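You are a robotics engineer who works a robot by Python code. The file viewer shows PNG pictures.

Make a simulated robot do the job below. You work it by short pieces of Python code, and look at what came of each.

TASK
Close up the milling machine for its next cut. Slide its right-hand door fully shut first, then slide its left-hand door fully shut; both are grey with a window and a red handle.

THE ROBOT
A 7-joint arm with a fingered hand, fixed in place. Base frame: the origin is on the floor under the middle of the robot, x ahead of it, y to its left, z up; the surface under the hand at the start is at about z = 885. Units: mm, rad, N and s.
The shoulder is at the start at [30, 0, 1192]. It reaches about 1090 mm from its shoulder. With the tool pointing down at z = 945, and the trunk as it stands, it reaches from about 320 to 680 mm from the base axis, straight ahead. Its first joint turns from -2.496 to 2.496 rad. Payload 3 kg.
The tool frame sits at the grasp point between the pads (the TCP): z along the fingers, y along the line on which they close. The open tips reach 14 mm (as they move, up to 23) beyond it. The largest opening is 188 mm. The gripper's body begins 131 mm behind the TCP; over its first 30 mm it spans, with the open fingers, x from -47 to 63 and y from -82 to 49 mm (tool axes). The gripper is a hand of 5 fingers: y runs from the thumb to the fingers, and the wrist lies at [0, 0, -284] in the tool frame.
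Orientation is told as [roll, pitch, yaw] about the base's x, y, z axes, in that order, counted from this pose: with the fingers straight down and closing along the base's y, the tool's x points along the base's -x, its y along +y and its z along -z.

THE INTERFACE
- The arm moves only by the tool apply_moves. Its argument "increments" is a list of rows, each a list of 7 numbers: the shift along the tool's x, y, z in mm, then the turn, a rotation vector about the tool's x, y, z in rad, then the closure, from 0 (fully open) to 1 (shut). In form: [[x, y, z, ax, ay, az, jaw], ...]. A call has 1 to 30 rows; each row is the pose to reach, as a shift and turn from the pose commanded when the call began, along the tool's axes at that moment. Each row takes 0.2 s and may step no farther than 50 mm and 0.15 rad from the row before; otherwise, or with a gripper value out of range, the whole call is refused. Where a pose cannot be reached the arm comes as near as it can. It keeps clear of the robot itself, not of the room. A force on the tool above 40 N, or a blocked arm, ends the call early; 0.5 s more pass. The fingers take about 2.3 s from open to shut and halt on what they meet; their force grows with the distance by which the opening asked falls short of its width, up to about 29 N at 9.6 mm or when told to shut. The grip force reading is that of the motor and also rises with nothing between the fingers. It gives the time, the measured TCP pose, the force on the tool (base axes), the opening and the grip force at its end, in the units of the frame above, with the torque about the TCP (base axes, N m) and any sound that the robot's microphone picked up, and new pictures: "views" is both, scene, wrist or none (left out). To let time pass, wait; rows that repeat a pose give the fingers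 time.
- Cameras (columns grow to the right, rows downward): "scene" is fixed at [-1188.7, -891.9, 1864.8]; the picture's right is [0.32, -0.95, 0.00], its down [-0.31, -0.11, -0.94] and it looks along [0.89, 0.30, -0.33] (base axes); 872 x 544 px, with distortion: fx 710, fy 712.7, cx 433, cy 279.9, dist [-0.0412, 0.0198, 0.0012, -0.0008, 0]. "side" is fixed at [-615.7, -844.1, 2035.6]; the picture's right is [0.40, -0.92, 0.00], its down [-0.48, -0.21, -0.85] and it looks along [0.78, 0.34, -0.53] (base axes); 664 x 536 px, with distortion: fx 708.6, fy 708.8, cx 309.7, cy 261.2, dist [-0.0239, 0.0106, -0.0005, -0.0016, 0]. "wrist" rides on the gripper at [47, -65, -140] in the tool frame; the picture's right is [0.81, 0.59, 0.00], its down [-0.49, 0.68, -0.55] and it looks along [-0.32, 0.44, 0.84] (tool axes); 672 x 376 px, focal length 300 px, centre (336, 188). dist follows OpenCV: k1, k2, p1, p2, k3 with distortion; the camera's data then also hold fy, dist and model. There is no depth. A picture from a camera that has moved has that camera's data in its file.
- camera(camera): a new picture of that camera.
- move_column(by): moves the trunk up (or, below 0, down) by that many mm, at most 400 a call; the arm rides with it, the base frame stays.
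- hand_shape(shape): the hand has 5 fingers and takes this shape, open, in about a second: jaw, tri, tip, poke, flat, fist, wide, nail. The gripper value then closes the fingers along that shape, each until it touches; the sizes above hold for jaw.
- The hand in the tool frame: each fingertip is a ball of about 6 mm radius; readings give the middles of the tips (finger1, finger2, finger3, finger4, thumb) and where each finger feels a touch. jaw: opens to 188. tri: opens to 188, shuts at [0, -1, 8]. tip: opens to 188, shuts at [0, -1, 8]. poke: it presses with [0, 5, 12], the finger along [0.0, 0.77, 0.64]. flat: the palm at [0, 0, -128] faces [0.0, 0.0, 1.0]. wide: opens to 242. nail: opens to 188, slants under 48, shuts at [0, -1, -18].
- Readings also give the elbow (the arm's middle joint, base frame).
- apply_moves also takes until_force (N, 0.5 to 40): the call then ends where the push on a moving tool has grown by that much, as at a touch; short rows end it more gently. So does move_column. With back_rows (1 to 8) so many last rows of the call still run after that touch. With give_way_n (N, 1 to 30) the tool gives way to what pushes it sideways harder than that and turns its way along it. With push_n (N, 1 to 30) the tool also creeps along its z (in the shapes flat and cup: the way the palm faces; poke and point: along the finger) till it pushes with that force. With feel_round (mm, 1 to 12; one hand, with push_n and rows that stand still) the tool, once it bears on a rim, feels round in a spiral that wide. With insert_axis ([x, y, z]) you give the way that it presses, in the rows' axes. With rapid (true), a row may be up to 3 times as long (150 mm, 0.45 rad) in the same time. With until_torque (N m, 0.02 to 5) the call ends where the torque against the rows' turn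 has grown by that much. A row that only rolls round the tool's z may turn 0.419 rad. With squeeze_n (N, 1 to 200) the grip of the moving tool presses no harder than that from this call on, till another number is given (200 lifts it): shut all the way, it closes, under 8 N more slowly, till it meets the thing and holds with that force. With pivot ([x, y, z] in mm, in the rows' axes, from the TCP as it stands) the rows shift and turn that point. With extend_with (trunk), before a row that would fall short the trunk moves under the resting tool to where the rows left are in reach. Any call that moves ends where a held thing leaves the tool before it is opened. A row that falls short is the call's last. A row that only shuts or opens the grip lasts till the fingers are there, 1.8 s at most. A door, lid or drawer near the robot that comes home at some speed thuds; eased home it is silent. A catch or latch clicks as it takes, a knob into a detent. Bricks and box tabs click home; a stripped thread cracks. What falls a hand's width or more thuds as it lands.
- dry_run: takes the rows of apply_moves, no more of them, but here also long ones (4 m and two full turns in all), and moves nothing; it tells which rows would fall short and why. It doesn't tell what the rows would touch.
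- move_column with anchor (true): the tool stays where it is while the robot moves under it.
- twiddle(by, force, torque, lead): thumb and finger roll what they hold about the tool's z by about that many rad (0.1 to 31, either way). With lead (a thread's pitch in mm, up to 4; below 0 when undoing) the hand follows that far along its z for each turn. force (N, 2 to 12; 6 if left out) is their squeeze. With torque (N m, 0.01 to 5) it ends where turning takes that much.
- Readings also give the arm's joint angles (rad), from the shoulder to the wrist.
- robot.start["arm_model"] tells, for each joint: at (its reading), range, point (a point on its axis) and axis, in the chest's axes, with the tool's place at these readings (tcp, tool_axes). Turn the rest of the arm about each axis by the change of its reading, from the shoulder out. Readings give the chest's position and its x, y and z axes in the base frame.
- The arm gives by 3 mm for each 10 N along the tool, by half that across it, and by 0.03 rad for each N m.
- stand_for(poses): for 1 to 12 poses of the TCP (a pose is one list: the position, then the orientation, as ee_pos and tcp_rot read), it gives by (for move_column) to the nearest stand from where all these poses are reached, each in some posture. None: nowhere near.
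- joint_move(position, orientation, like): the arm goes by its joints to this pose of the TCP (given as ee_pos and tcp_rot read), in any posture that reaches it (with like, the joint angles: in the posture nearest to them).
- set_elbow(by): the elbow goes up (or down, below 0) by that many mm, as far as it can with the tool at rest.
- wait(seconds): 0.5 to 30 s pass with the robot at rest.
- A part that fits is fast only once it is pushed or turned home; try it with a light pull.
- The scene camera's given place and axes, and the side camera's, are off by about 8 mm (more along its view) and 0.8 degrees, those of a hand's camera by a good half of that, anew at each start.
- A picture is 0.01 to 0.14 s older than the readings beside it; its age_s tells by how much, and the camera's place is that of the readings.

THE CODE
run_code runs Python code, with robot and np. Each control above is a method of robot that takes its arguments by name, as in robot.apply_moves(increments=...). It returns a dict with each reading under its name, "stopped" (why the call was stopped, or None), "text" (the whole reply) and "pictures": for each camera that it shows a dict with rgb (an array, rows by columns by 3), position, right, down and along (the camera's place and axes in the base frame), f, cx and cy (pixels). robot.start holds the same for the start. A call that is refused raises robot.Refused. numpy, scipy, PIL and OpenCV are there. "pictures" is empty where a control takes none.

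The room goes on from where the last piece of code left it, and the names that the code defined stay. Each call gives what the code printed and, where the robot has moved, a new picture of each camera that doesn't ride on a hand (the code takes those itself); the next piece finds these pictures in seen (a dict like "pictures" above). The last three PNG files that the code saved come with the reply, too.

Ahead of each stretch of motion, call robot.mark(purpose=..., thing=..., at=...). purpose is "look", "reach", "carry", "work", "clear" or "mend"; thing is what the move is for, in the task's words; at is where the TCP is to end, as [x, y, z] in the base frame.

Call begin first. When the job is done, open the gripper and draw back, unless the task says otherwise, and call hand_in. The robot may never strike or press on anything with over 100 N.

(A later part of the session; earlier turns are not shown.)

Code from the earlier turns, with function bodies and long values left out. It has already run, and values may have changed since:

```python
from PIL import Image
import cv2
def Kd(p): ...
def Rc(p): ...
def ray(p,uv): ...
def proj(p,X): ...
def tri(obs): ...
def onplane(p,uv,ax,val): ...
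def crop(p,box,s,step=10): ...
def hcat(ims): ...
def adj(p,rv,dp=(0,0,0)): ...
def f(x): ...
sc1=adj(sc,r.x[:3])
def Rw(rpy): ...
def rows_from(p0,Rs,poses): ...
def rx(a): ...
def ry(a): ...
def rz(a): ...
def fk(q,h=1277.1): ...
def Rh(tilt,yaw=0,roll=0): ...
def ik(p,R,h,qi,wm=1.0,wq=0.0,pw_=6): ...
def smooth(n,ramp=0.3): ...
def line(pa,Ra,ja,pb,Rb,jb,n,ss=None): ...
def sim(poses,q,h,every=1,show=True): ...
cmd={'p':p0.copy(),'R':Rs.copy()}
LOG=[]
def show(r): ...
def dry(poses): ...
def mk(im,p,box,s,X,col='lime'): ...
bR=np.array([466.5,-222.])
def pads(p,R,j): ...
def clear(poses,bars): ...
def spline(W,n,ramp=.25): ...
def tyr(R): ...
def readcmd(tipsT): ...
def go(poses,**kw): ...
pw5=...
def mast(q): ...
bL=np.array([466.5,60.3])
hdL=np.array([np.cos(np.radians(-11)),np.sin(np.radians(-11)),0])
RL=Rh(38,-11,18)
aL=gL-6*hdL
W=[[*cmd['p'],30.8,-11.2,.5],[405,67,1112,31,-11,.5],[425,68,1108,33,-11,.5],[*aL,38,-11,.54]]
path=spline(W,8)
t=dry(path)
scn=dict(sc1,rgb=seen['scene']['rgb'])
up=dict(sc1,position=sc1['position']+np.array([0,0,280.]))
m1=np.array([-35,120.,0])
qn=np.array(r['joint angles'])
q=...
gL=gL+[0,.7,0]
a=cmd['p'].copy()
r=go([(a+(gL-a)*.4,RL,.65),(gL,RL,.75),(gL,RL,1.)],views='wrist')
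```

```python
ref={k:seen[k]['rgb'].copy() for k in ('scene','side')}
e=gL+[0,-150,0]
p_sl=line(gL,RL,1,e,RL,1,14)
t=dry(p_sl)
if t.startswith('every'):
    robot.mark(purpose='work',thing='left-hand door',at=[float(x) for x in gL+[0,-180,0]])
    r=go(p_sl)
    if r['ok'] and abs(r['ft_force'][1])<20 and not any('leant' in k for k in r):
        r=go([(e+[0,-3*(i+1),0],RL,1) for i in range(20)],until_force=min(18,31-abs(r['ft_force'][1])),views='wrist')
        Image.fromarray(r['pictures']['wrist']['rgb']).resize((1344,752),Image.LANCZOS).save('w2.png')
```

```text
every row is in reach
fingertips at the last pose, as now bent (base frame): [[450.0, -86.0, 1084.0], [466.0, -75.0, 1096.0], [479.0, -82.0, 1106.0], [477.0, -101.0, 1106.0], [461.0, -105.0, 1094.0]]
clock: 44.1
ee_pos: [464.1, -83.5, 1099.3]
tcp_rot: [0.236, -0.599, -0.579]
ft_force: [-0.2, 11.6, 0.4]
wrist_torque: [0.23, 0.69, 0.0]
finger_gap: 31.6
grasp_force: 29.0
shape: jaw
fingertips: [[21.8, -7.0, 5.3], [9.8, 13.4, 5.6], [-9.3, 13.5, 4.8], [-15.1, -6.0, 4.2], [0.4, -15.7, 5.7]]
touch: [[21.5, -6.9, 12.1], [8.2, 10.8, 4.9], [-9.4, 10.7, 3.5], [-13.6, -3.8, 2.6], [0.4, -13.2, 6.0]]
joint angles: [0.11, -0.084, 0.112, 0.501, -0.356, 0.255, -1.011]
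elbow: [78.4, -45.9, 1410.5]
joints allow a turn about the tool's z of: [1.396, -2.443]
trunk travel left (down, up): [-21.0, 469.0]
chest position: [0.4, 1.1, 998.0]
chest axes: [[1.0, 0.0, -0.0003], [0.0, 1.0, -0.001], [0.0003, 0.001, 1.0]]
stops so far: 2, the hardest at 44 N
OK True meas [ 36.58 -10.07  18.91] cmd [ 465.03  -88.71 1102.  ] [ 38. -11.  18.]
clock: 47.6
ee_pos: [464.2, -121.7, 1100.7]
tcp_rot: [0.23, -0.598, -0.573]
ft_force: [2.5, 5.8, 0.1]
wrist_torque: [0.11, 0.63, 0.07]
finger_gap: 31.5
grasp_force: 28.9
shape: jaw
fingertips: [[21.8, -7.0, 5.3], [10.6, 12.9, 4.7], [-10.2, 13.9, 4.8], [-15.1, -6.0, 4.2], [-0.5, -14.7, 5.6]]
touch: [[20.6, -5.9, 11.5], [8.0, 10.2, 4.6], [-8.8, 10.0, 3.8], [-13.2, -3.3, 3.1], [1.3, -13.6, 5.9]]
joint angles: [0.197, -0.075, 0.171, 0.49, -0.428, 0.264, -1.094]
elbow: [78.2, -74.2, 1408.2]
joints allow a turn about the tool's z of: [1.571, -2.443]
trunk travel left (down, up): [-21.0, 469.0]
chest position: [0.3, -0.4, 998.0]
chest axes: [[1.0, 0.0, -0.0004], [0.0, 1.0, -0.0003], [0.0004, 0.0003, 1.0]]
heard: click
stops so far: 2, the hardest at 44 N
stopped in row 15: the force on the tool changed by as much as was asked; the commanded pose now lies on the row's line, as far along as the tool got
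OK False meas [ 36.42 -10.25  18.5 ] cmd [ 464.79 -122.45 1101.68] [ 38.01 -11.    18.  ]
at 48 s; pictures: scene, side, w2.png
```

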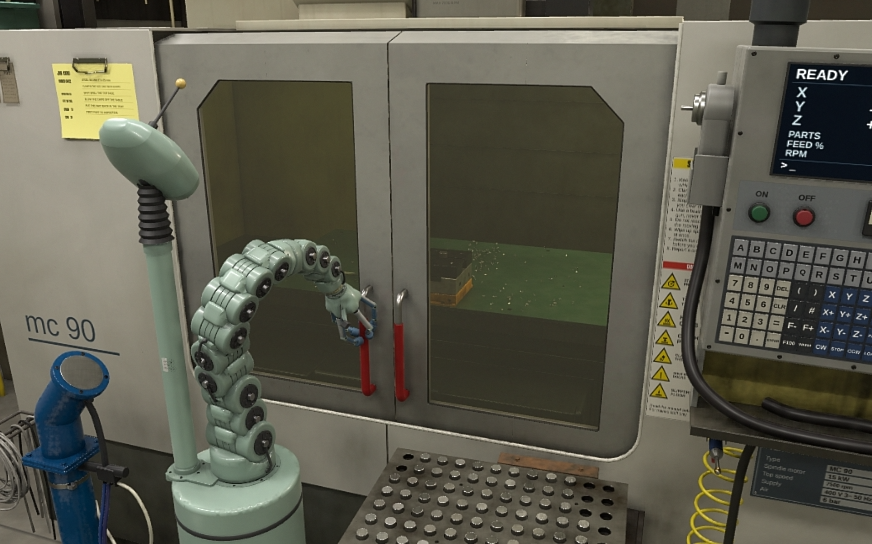

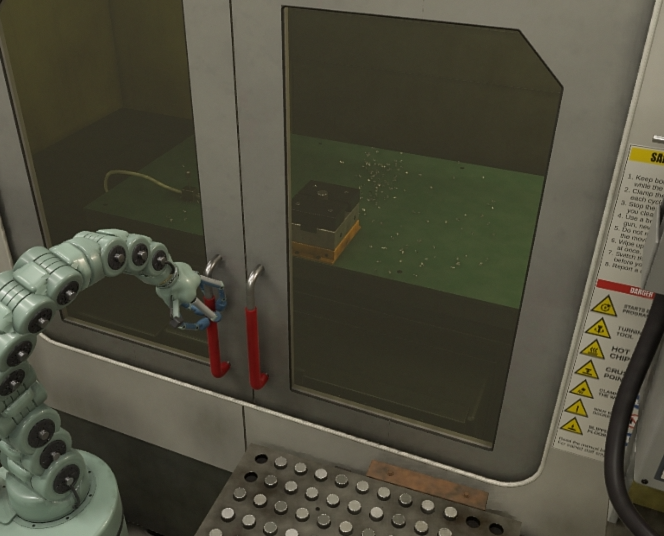

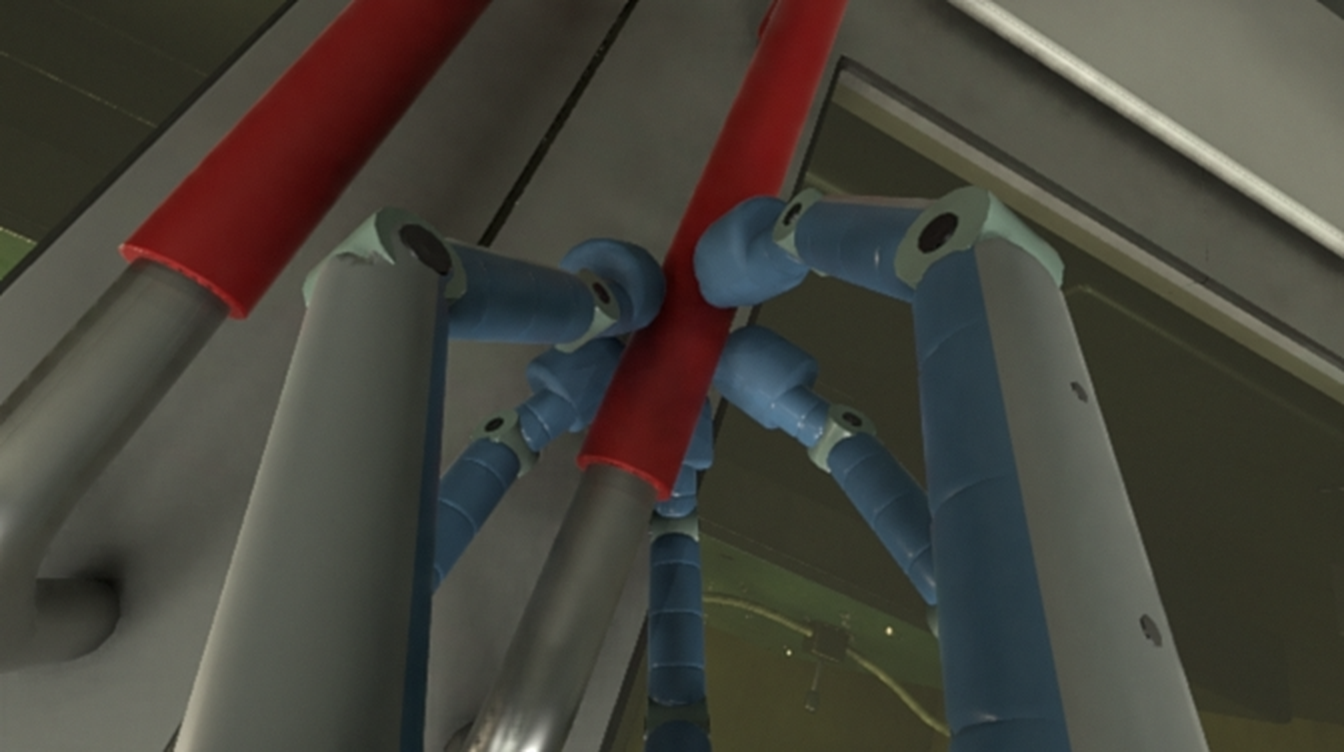

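```python
a=cmd['p'].copy();R2=Rh(36,-10.5,18);bL=np.array([466.5,-121.])
a1=np.array([463.5,-121.2,1101.])
rel=[(a1,R2,.7),(a1-2*hdL,R2,.6),(a1-5*hdL,R2,.55),(a1-7*hdL,R2,.52)]
clear(rel,[bR,bL]);t=dry(rel)
if t.startswith('every'):
    robot.mark(purpose='clear',thing='left-hand door handle',at=[float(x) for x in rel[-1][0]])
    r=go(rel,views='wrist')
    Image.fromarray(r['pictures']['wrist']['rgb']).resize((1344,752),Image.LANCZOS).save('w2.png')
```

```text
[ 464. -121. 1101.] 0.7 door 14 bars [43, 7]
[ 462. -121. 1101.] 0.6 door 9 bars [38, 14]
[ 459. -120. 1101.] 0.55 door 9 bars [37, 16]
[ 457. -120. 1101.] 0.52 door 9 bars [37, 17]
every row is in reach
fingertips at the last pose, as now bent (base frame): [[441.0, -117.0, 1084.0], [458.0, -105.0, 1094.0], [472.0, -113.0, 1105.0], [468.0, -132.0, 1105.0], [454.0, -134.0, 1094.0]]
clock: 48.9
ee_pos: [455.9, -120.5, 1103.6]
tcp_rot: [0.222, -0.594, -0.57]
ft_force: [0.4, -0.6, 0.7]
wrist_torque: [-0.01, -0.01, -0.01]
finger_gap: 76.0
grasp_force: 0.0
shape: jaw
fingertips: [[45.6, -15.2, 7.3], [25.3, 34.0, 7.7], [-27.5, 37.4, 6.8], [-44.0, -13.6, 6.6], [0.2, -43.0, 8.2]]
joint angles: [0.195, -0.08, 0.169, 0.492, -0.426, 0.272, -1.093]
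elbow: [74.4, -71.3, 1409.5]
joints allow a turn about the tool's z of: [1.571, -2.443]
trunk travel left (down, up): [-21.0, 469.0]
chest position: [-0.0, -0.7, 998.0]
chest axes: [[1.0, 0.0, 0.0], [0.0, 1.0, 0.0], [0.0, 0.0, 1.0]]
stops so far: 2, the hardest at 44 N
OK True meas [ 36.06 -10.69  18.06] cmd [ 456.63 -119.86 1101.  ] [ 36.  -10.5  18. ]
at 49 s; pictures: scene, side, w2.png
```

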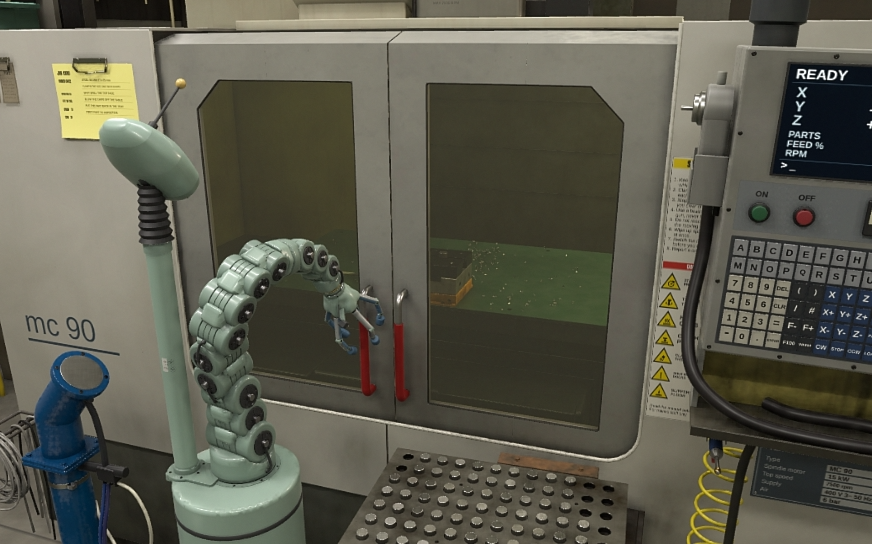

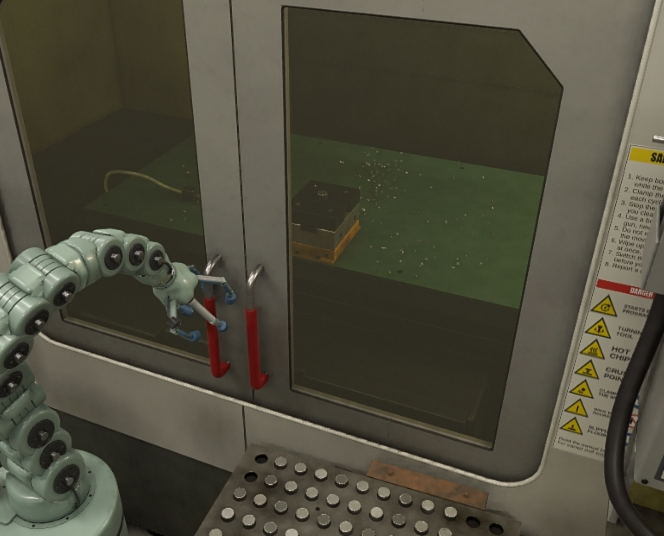

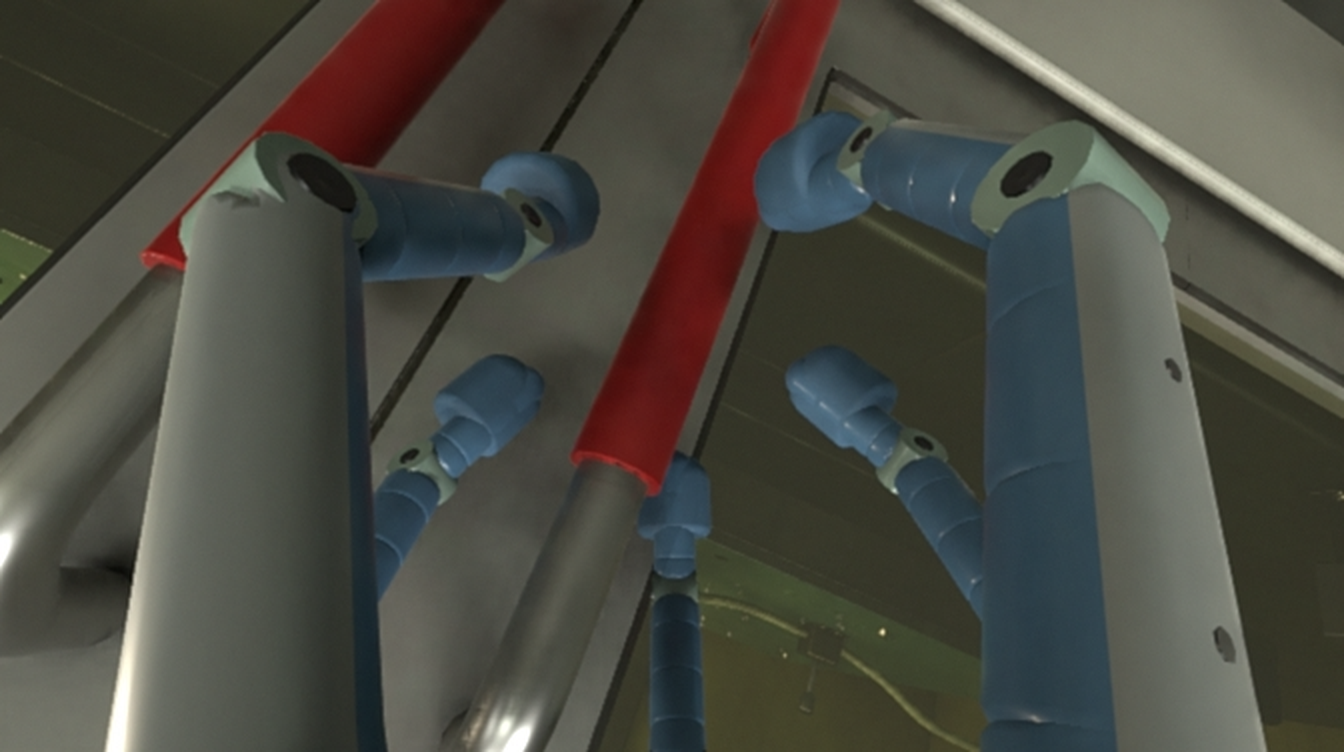

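```python
a=cmd['p'].copy();qn=np.array(r['joint angles'])
W=[[*a,36,-10.5,.5],[415,-112,1101,30,-10.5,.47],[370,-110,1103,22,-12,.3],[310,-120,1110,11,-16,0]]
path=spline(W,11)
clear(path,[bR,bL]);q=qn.copy();ms=[]
for p,R,j in path[1::2]+path[-1:]:
    q,e=ik(p,R,998,q,wm=1,wq=3);ms.append(mast(q));print(p,q,round(e,1),mast(q))
t=dry(path)
if t.startswith('every') and min(ms)>102:
    robot.mark(purpose='clear',thing='left-hand door handle',at=[float(x) for x in path[-1][0]])
    r=go(path,views='wrist')
    Image.fromarray(r['pictures']['wrist']['rgb']).resize((1344,752),Image.LANCZOS).save('w2.png')
```

```text
[ 451. -119. 1101.] 0.5 door 12 bars [40, 16]
[ 440. -116. 1101.] 0.49 door 22 bars [40, 12]
[ 424. -113. 1101.] 0.48 door 36 bars [42, 10]
[ 408. -111. 1101.] 0.46 door 50 bars [45, 13]
[ 391. -111. 1102.] 0.4 door 60 bars [47, 19]
[ 375. -110. 1103.] 0.32 door 69 bars [48, 26]
[ 359. -110. 1104.] 0.25 door 78 bars [52, 32]
[ 342. -112. 1105.] 0.17 door 86 bars [56, 37]
[ 326. -116. 1108.] 0.09 door 94 bars [62, 41]
[ 315. -118. 1109.] 0.03 door 99 bars [67, 44]
[ 310. -120. 1110.] 0.0 door 101 bars [70, 45]
[ 440.13 -115.86 1101.  ] [ 0.19 -0.09  0.17  0.49 -0.42  0.29 -1.09] 0.0 119.0
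[ 407.7  -111.49 1101.08] [ 0.17 -0.1   0.18  0.48 -0.41  0.35 -1.1 ] 0.0 118.0
[ 374.86 -110.03 1102.69] [ 0.14 -0.1   0.17  0.46 -0.39  0.41 -1.1 ] 0.0 119.0
[ 342.47 -112.39 1105.49] [ 0.14 -0.1   0.17  0.43 -0.38  0.47 -1.1 ] 0.0 119.0
[ 315.29 -118.5  1109.17] [ 0.14 -0.09  0.18  0.41 -0.38  0.52 -1.11] 0.0 120.0
[ 310. -120. 1110.] [ 0.15 -0.09  0.18  0.41 -0.38  0.53 -1.11] 0.0 120.0
every row is in reach
fingertips at the last pose, as now bent (base frame): [[260.0, -106.0, 1092.0], [310.0, -73.0, 1099.0], [357.0, -103.0, 1111.0], [341.0, -159.0, 1111.0], [284.0, -161.0, 1099.0]]
clock: 51.8
ee_pos: [308.1, -120.6, 1111.9]
tcp_rot: [0.061, -0.186, -0.6]
ft_force: [-0.3, 0.3, -0.3]
wrist_torque: [0.04, 0.01, 0.01]
finger_gap: 172.2
grasp_force: 0.1
shape: jaw
fingertips: [[93.4, -30.7, 7.5], [57.4, 79.4, 8.3], [-58.8, 79.7, 8.3], [-93.0, -29.7, 7.7], [-0.5, -96.1, 8.2]]
joint angles: [0.138, -0.091, 0.183, 0.407, -0.394, 0.532, -1.098]
elbow: [47.3, -79.1, 1428.7]
joints allow a turn about the tool's z of: [1.222, -2.443]
trunk travel left (down, up): [-21.0, 469.0]
chest position: [0.1, -0.7, 998.0]
chest axes: [[1.0, 0.0, -0.0001], [0.0, 1.0, 0.0], [0.0001, 0.0, 1.0]]
stops so far: 2, the hardest at 44 N
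OK True meas [ 11.21 -16.1   17.95] cmd [ 310. -120. 1110.] [ 11. -16.  18.]
at 52 s; pictures: scene, side, w2.png
```

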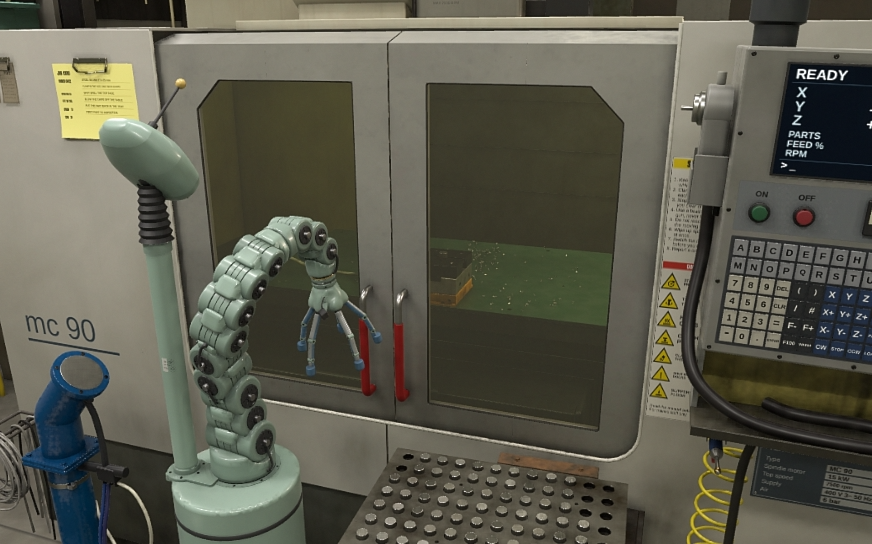

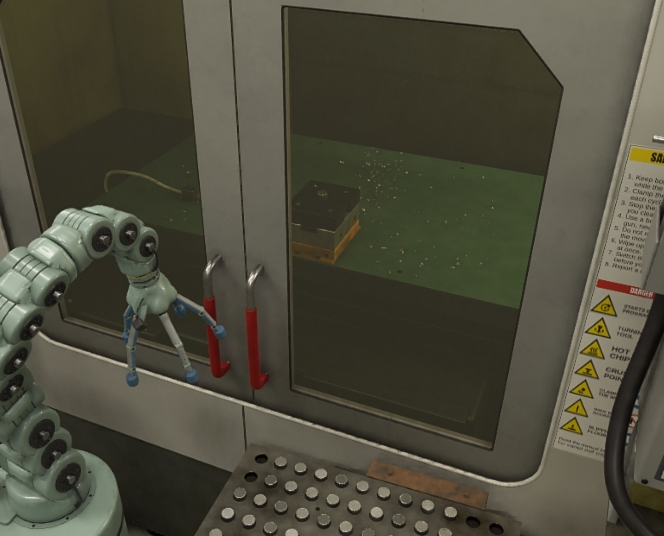

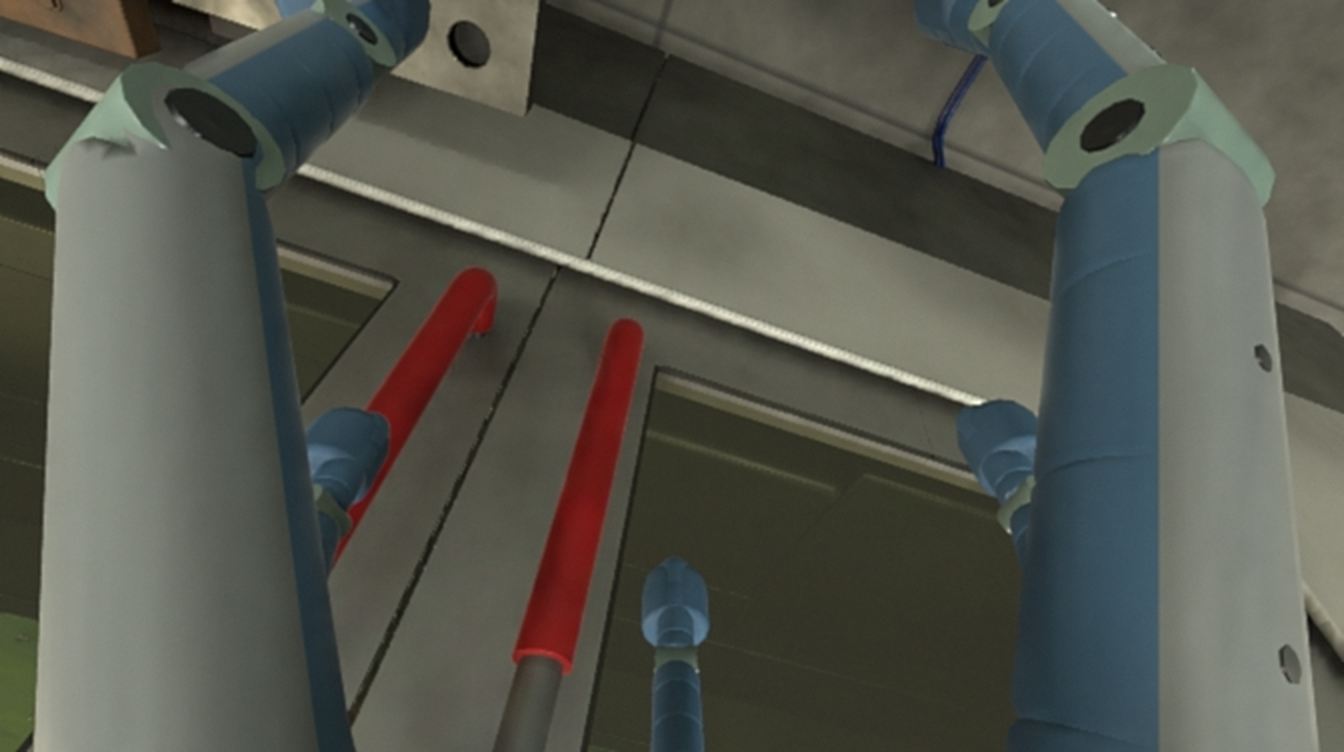

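```python
n=robot.camera(camera='side')['pictures']['side']['rgb']
g=lambda im,b:cv2.cvtColor(im,cv2.COLOR_RGB2GRAY)[b[1]:b[3],b[0]:b[2]].astype(np.float32)
for b in [(500,10,580,110),(262,0,320,110)]:
    print('right door shift px',cv2.phaseCorrelate(g(ref['side'],b),g(n,b),cv2.createHanningWindow((b[2]-b[0],b[3]-b[1]),cv2.CV_32F)))
pw9=r['pictures']['wrist'];G=cv2.cvtColor(pw9['rgb'],cv2.COLOR_RGB2GRAY).astype(float)
for v,u in ((330,190),(300,205)):
    row=G[v,u-10:u+11];bg=np.median(row);w=np.clip(1-row/bg,0,1).sum()
    print('seam mm about',round(abs(onplane(pw9,(u+w,v),0,521)[1]-onplane(pw9,(u,v),0,521)[1]),1))
```

```text
right door shift px ((0.0994991968637251, 0.015390408732407934), 0.8905674631595611)
right door shift px ((-0.007249317891872664, 0.0295747770428747), 0.9255498094028897)
seam mm about 2.4
seam mm about 2.6
at 52 s; pictures: none, as the robot has not moved
```

Request:
hand_in()

```text
Handed in.
```

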